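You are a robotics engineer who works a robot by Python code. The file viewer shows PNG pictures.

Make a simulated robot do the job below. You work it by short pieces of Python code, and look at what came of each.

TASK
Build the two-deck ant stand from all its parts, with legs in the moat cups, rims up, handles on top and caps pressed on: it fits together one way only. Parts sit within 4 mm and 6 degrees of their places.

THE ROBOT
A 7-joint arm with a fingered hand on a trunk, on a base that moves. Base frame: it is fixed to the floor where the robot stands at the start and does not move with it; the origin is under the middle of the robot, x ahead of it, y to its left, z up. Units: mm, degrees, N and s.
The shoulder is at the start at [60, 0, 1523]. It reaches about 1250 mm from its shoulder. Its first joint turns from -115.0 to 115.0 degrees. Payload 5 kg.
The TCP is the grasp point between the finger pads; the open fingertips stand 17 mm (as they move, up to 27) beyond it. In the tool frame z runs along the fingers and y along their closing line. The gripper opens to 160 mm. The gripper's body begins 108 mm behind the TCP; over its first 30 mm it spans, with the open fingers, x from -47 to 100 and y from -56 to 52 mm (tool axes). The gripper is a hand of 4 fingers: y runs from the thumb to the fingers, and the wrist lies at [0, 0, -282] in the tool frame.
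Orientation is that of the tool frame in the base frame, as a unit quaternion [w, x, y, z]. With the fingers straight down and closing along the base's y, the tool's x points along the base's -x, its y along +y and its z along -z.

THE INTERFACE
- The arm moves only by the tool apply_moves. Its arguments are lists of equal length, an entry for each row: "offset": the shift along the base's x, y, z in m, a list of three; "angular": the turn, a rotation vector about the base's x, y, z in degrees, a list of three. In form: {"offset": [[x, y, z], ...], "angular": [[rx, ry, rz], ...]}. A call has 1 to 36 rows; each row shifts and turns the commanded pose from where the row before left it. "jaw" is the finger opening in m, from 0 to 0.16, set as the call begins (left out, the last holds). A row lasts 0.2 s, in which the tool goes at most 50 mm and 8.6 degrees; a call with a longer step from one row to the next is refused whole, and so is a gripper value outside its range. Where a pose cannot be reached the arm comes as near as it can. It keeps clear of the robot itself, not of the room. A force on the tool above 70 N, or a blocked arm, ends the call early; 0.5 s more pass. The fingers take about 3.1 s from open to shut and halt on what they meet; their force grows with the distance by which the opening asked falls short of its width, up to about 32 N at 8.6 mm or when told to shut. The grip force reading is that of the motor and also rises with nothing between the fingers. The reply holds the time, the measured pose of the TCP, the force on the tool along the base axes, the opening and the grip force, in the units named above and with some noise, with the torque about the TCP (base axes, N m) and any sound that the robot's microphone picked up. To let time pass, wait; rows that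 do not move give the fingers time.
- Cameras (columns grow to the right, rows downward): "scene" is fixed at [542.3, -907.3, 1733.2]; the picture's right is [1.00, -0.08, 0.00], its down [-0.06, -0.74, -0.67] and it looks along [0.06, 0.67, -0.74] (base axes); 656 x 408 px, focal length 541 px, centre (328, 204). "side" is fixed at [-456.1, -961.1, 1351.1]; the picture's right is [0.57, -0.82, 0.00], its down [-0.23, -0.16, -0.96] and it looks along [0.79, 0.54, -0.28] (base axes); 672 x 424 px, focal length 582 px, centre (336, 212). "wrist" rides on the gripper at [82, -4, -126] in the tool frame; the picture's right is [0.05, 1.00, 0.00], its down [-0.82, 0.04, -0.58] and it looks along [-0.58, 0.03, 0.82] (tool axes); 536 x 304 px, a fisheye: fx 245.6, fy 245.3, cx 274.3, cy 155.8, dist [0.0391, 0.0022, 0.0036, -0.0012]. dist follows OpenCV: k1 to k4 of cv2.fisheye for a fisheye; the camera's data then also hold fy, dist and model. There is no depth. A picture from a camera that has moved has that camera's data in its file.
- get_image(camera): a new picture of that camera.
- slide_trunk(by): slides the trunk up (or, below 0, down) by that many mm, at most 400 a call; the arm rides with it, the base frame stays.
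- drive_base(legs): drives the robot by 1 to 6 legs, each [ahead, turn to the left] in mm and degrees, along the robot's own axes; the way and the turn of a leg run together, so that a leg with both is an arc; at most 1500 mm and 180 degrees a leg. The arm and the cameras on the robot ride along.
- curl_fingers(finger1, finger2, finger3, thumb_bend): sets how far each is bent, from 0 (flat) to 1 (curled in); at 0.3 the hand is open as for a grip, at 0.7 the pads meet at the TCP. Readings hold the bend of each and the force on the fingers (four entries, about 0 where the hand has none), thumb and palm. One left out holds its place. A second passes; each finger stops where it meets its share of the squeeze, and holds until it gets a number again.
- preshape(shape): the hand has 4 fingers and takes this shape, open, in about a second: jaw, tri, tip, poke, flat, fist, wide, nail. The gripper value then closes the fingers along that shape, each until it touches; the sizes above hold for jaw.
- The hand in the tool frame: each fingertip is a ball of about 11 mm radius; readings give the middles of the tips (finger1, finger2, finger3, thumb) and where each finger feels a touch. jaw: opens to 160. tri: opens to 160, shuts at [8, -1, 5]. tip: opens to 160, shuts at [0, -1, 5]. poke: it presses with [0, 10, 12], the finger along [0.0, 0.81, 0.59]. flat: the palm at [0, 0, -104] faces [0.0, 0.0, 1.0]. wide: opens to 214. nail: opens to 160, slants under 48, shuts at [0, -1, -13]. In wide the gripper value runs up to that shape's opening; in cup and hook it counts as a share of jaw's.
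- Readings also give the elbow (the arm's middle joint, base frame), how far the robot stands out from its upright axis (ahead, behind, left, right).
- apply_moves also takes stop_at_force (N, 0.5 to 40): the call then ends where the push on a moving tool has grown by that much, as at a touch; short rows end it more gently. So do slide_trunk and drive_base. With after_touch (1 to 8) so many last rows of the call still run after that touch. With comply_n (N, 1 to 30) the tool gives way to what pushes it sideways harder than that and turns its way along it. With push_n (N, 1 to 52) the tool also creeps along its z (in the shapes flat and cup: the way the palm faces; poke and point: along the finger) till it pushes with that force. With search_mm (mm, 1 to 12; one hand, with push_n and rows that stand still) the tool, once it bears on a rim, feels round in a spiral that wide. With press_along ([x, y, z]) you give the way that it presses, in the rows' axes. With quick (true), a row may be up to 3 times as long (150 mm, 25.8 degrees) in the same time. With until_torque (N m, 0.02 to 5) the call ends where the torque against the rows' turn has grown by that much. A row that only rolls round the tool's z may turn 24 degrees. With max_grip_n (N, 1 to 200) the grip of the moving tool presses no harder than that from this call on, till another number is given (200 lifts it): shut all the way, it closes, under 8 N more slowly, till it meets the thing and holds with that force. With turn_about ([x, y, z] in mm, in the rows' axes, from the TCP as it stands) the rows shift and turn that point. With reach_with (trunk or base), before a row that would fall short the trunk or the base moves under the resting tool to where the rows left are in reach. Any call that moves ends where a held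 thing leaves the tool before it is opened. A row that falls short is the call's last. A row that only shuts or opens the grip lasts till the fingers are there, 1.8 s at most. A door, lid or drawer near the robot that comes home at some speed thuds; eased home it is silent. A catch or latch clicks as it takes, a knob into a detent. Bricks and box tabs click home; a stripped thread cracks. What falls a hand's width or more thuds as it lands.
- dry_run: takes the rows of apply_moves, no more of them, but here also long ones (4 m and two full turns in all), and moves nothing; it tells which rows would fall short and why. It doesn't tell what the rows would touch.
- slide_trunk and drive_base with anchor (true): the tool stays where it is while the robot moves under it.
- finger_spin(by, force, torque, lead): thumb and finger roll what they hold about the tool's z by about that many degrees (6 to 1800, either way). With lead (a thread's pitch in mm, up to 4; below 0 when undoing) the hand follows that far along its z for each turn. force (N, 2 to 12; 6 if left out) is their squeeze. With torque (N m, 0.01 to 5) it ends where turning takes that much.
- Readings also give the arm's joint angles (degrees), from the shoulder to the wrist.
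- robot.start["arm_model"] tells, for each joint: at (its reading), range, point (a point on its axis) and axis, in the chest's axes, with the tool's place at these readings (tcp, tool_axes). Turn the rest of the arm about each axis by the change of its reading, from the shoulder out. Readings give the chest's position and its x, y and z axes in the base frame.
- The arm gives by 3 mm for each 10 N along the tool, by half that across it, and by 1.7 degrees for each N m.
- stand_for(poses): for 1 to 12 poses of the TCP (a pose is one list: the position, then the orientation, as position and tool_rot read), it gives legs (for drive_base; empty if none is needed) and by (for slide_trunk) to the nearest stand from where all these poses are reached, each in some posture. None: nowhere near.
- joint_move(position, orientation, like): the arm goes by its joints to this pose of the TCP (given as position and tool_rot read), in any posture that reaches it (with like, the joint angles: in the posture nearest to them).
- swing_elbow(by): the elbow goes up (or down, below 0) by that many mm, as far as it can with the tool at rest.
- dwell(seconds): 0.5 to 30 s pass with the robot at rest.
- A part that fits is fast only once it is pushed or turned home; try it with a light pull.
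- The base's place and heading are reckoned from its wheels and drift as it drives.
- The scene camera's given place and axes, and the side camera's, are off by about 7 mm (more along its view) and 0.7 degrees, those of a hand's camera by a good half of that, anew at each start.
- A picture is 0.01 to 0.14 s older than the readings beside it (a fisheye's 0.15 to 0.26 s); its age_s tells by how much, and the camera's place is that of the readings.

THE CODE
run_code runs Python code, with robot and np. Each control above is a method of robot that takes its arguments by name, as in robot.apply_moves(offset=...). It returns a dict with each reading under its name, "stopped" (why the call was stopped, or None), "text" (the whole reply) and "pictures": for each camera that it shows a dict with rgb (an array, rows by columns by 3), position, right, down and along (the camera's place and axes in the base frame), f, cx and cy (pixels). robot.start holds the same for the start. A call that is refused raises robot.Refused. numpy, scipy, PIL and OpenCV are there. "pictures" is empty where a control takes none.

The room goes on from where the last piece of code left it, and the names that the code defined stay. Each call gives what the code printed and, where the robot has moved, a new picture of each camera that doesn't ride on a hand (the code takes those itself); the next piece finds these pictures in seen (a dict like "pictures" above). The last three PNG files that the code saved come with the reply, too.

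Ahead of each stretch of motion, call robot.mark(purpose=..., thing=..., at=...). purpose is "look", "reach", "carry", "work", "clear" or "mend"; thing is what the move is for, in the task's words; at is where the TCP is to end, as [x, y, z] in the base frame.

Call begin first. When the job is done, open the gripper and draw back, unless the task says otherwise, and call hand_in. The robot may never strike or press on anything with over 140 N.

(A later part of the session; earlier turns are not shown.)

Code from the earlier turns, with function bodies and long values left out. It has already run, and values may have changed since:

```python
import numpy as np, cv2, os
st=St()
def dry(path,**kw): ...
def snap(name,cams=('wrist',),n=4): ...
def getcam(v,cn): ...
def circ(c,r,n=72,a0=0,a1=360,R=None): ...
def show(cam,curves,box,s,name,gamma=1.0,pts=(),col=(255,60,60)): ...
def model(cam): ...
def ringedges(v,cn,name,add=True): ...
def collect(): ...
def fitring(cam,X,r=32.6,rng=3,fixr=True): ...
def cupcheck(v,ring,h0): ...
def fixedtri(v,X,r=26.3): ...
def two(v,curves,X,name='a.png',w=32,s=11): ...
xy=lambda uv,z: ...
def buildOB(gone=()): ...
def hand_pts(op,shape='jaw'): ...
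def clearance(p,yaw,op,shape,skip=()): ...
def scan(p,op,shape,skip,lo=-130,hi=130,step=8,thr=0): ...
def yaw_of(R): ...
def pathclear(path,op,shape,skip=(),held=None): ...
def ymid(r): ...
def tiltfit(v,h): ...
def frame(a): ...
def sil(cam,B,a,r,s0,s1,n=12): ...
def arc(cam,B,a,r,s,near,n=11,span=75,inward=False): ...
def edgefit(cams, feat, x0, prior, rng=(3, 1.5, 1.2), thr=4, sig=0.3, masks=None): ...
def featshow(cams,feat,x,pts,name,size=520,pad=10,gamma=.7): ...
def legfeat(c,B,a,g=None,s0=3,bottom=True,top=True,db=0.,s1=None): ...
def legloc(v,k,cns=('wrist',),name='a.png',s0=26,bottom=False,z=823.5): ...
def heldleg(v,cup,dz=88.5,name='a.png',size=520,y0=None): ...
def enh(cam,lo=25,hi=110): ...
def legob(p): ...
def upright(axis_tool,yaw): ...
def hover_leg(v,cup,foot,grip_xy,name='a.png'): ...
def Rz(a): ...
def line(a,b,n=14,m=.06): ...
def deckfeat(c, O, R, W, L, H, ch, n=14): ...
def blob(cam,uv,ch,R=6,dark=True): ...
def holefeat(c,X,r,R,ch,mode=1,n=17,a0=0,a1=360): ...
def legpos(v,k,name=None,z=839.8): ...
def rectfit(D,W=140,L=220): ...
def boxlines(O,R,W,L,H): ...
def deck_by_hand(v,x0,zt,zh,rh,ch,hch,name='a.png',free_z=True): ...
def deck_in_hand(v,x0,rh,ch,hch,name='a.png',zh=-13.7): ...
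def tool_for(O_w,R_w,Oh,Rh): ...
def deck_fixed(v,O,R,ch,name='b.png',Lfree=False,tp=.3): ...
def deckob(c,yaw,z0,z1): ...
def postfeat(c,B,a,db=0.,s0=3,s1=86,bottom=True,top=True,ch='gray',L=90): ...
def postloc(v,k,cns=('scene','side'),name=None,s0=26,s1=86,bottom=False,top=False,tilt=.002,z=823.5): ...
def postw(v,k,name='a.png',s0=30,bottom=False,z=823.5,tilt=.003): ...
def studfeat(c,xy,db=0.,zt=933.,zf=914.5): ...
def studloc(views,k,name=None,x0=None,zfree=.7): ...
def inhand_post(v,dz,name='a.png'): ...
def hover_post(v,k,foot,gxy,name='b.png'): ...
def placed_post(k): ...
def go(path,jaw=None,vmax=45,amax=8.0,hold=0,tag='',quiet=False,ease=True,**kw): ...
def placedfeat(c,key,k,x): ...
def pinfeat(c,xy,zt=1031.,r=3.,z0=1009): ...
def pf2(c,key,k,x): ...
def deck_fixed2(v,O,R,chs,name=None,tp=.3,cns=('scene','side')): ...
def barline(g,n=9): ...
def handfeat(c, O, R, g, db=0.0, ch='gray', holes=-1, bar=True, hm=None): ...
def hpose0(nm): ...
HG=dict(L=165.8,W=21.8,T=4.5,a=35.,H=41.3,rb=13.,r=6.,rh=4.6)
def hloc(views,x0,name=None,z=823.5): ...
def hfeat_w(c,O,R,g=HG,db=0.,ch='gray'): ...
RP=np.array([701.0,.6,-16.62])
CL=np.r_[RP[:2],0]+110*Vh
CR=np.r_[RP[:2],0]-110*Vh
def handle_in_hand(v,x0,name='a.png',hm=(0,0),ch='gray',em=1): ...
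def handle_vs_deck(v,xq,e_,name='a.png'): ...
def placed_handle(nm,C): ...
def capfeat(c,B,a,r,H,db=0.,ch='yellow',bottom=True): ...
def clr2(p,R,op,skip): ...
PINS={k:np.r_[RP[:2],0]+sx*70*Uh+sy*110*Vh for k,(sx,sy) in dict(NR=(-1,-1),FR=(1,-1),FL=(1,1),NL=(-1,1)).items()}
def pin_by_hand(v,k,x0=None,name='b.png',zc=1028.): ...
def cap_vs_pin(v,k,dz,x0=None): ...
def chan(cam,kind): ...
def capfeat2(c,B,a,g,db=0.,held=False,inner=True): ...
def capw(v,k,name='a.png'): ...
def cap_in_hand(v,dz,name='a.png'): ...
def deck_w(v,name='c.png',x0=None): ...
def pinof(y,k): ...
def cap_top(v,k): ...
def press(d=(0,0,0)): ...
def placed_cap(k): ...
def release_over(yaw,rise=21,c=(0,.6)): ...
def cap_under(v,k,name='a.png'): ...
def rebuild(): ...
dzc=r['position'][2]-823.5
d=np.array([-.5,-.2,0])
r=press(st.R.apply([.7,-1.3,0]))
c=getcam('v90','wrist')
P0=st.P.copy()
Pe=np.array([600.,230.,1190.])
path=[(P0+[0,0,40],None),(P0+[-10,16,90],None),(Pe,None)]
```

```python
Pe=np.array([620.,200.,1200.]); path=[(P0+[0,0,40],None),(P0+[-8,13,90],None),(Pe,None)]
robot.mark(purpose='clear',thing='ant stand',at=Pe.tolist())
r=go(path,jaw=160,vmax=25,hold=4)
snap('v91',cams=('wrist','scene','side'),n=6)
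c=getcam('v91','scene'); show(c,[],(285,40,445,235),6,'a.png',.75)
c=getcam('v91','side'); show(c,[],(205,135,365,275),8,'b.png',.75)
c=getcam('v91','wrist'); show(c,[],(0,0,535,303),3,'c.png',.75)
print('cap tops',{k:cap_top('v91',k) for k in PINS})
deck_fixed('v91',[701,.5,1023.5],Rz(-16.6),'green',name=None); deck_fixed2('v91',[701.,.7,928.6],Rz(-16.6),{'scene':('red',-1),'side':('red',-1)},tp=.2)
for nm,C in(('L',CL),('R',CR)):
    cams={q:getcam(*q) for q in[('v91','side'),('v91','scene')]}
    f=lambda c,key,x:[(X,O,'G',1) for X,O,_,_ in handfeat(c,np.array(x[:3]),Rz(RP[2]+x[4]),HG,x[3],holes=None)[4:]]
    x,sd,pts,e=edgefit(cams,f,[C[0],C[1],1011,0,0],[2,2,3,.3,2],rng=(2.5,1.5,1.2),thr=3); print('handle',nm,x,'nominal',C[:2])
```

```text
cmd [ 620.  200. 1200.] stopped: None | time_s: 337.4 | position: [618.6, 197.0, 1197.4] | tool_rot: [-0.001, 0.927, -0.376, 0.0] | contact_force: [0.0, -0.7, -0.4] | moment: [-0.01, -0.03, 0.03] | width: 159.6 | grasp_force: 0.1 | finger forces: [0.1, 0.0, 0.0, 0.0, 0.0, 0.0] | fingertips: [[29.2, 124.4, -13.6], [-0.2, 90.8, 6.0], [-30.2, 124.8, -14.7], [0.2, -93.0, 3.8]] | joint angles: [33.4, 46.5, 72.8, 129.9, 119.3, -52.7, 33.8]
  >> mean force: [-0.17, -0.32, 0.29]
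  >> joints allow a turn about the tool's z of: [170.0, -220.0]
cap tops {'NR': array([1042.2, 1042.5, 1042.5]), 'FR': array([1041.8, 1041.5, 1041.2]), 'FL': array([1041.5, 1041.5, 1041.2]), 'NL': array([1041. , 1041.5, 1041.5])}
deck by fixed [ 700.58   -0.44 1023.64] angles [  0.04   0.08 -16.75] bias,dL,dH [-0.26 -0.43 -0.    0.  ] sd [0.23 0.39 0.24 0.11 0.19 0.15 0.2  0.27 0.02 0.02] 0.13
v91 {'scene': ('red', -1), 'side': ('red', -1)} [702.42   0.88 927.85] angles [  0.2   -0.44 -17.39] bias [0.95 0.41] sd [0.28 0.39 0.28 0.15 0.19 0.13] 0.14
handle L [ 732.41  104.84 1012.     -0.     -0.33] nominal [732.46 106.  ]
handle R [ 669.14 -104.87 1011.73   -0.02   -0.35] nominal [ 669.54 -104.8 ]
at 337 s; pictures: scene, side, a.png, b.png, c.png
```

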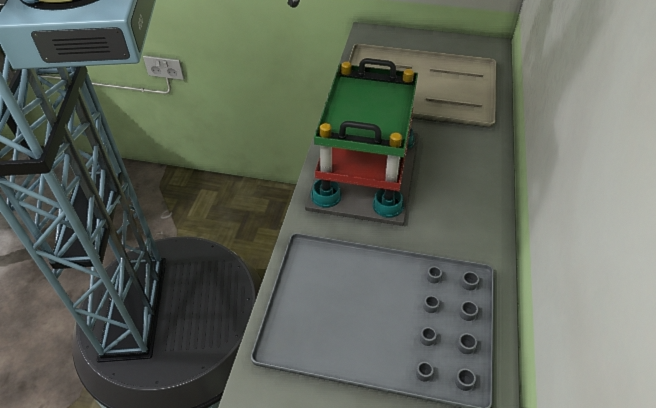

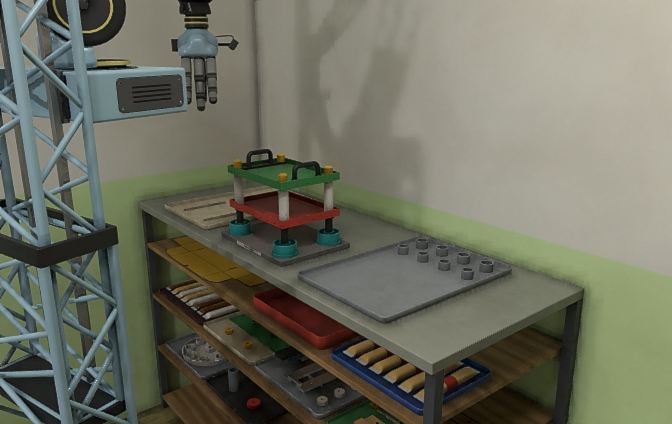

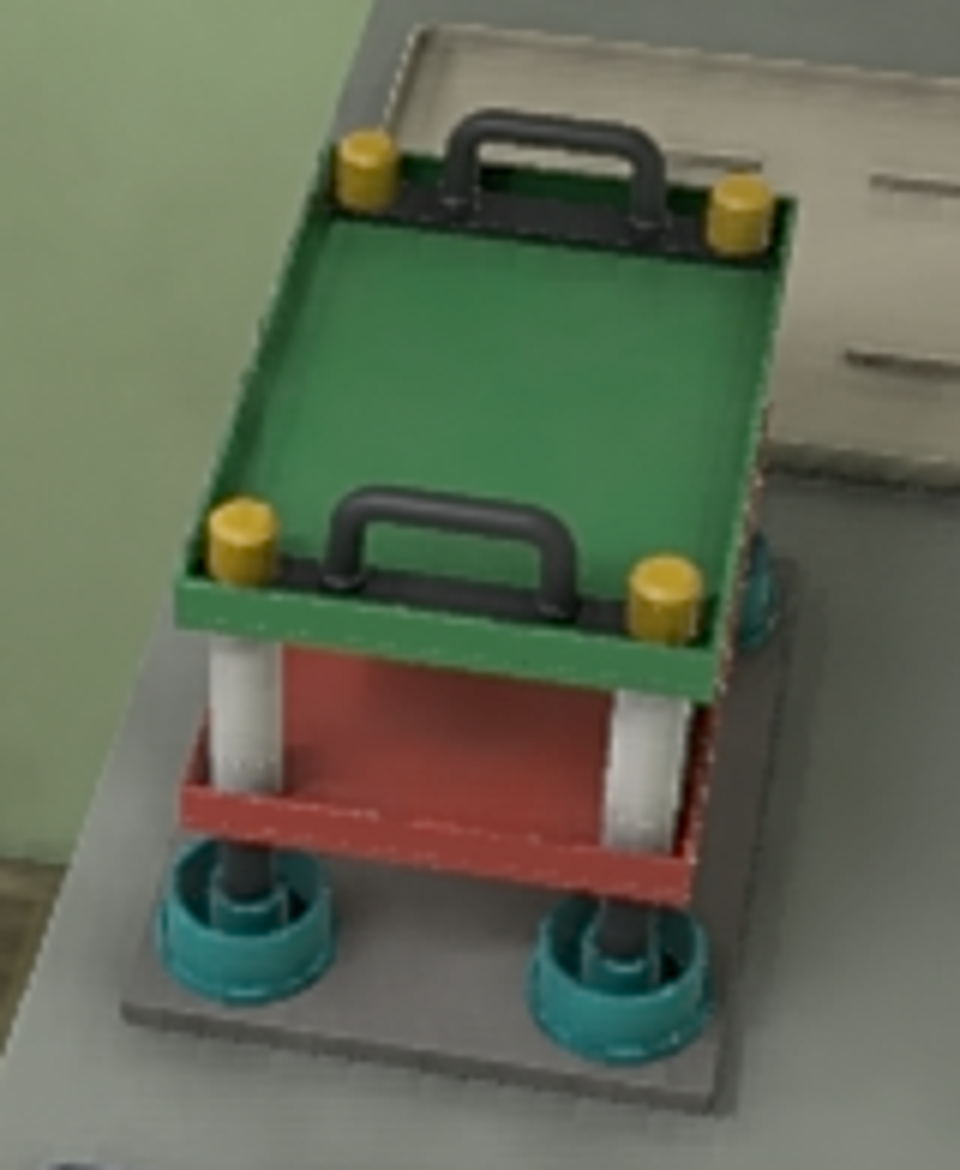

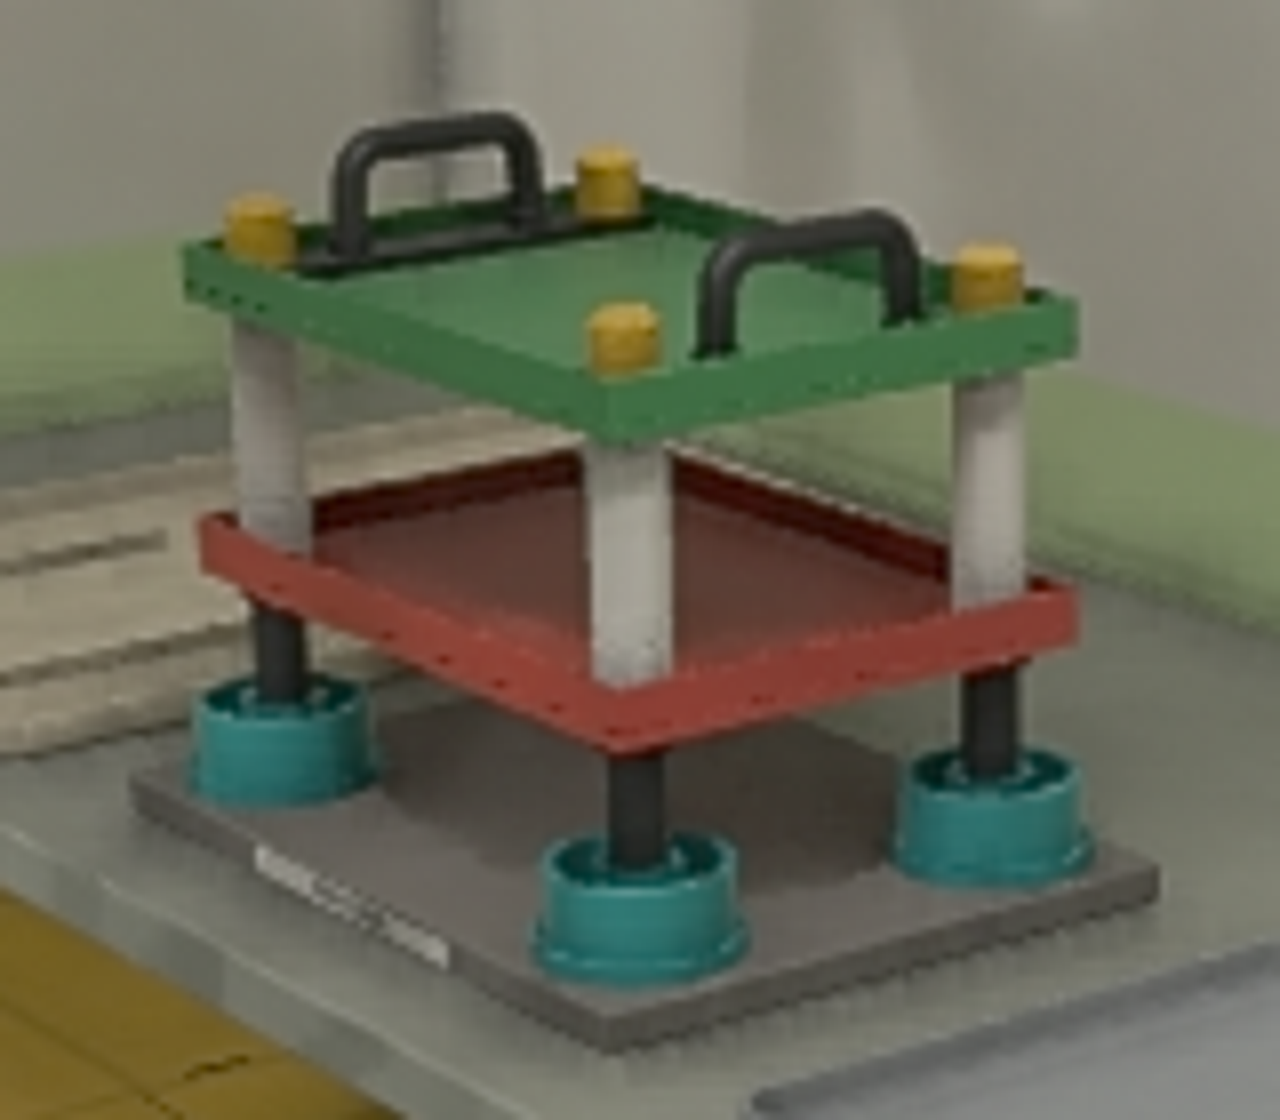

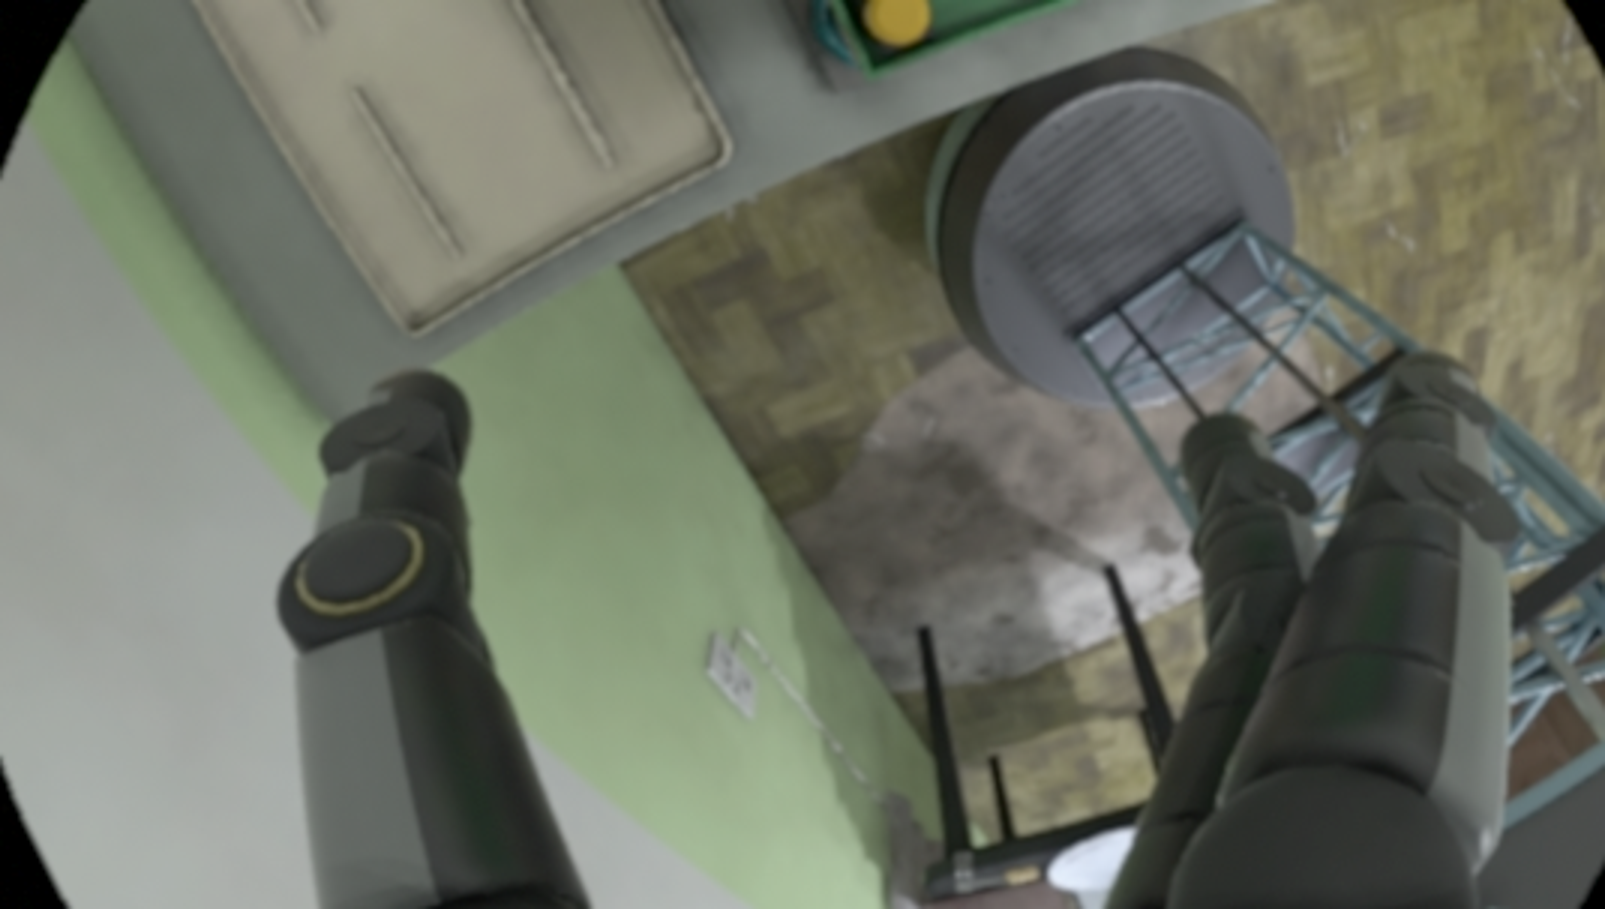

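```python
from PIL import Image
for c in ["scene","side"]:
    r = robot.get_image(camera=c)
    im = Image.fromarray(r["pictures"][c]["rgb"])
    im.resize((im.width*2, im.height*2), Image.LANCZOS).save(f"final_{c}.png")
print(r["text"][:800])
```

```text
taken
at 337 s; pictures: final_scene.png, final_side.png
```

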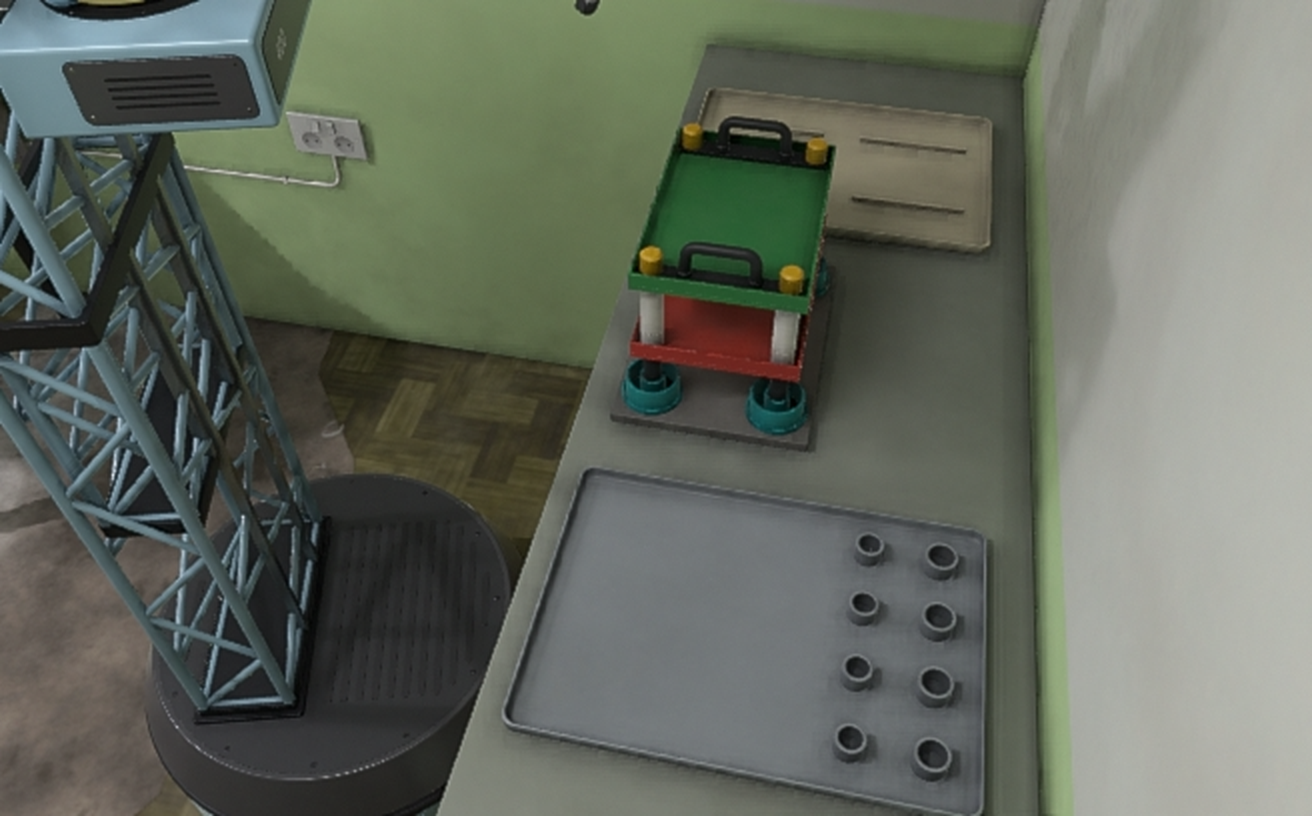

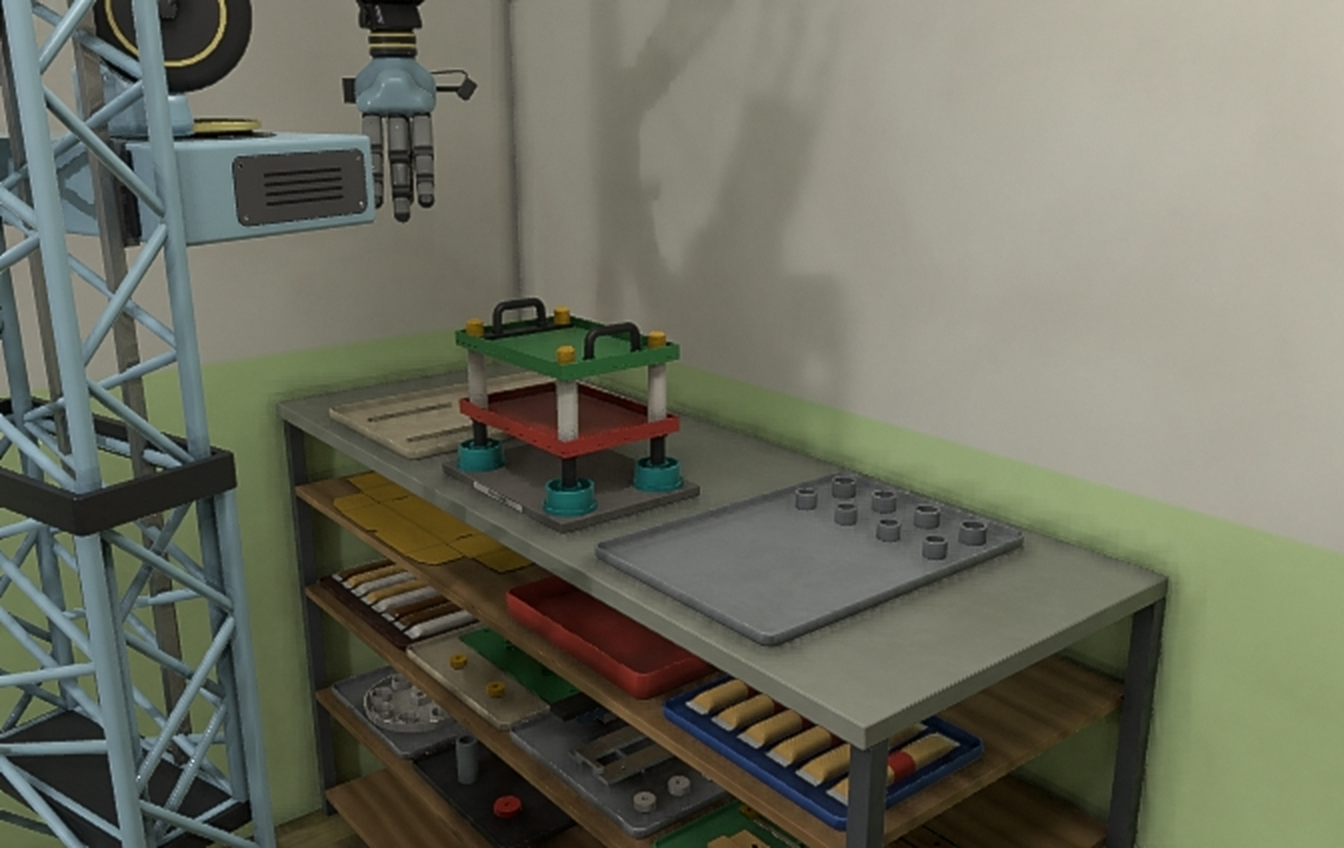

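Request:
hand_in()

```text
Handed in.
```

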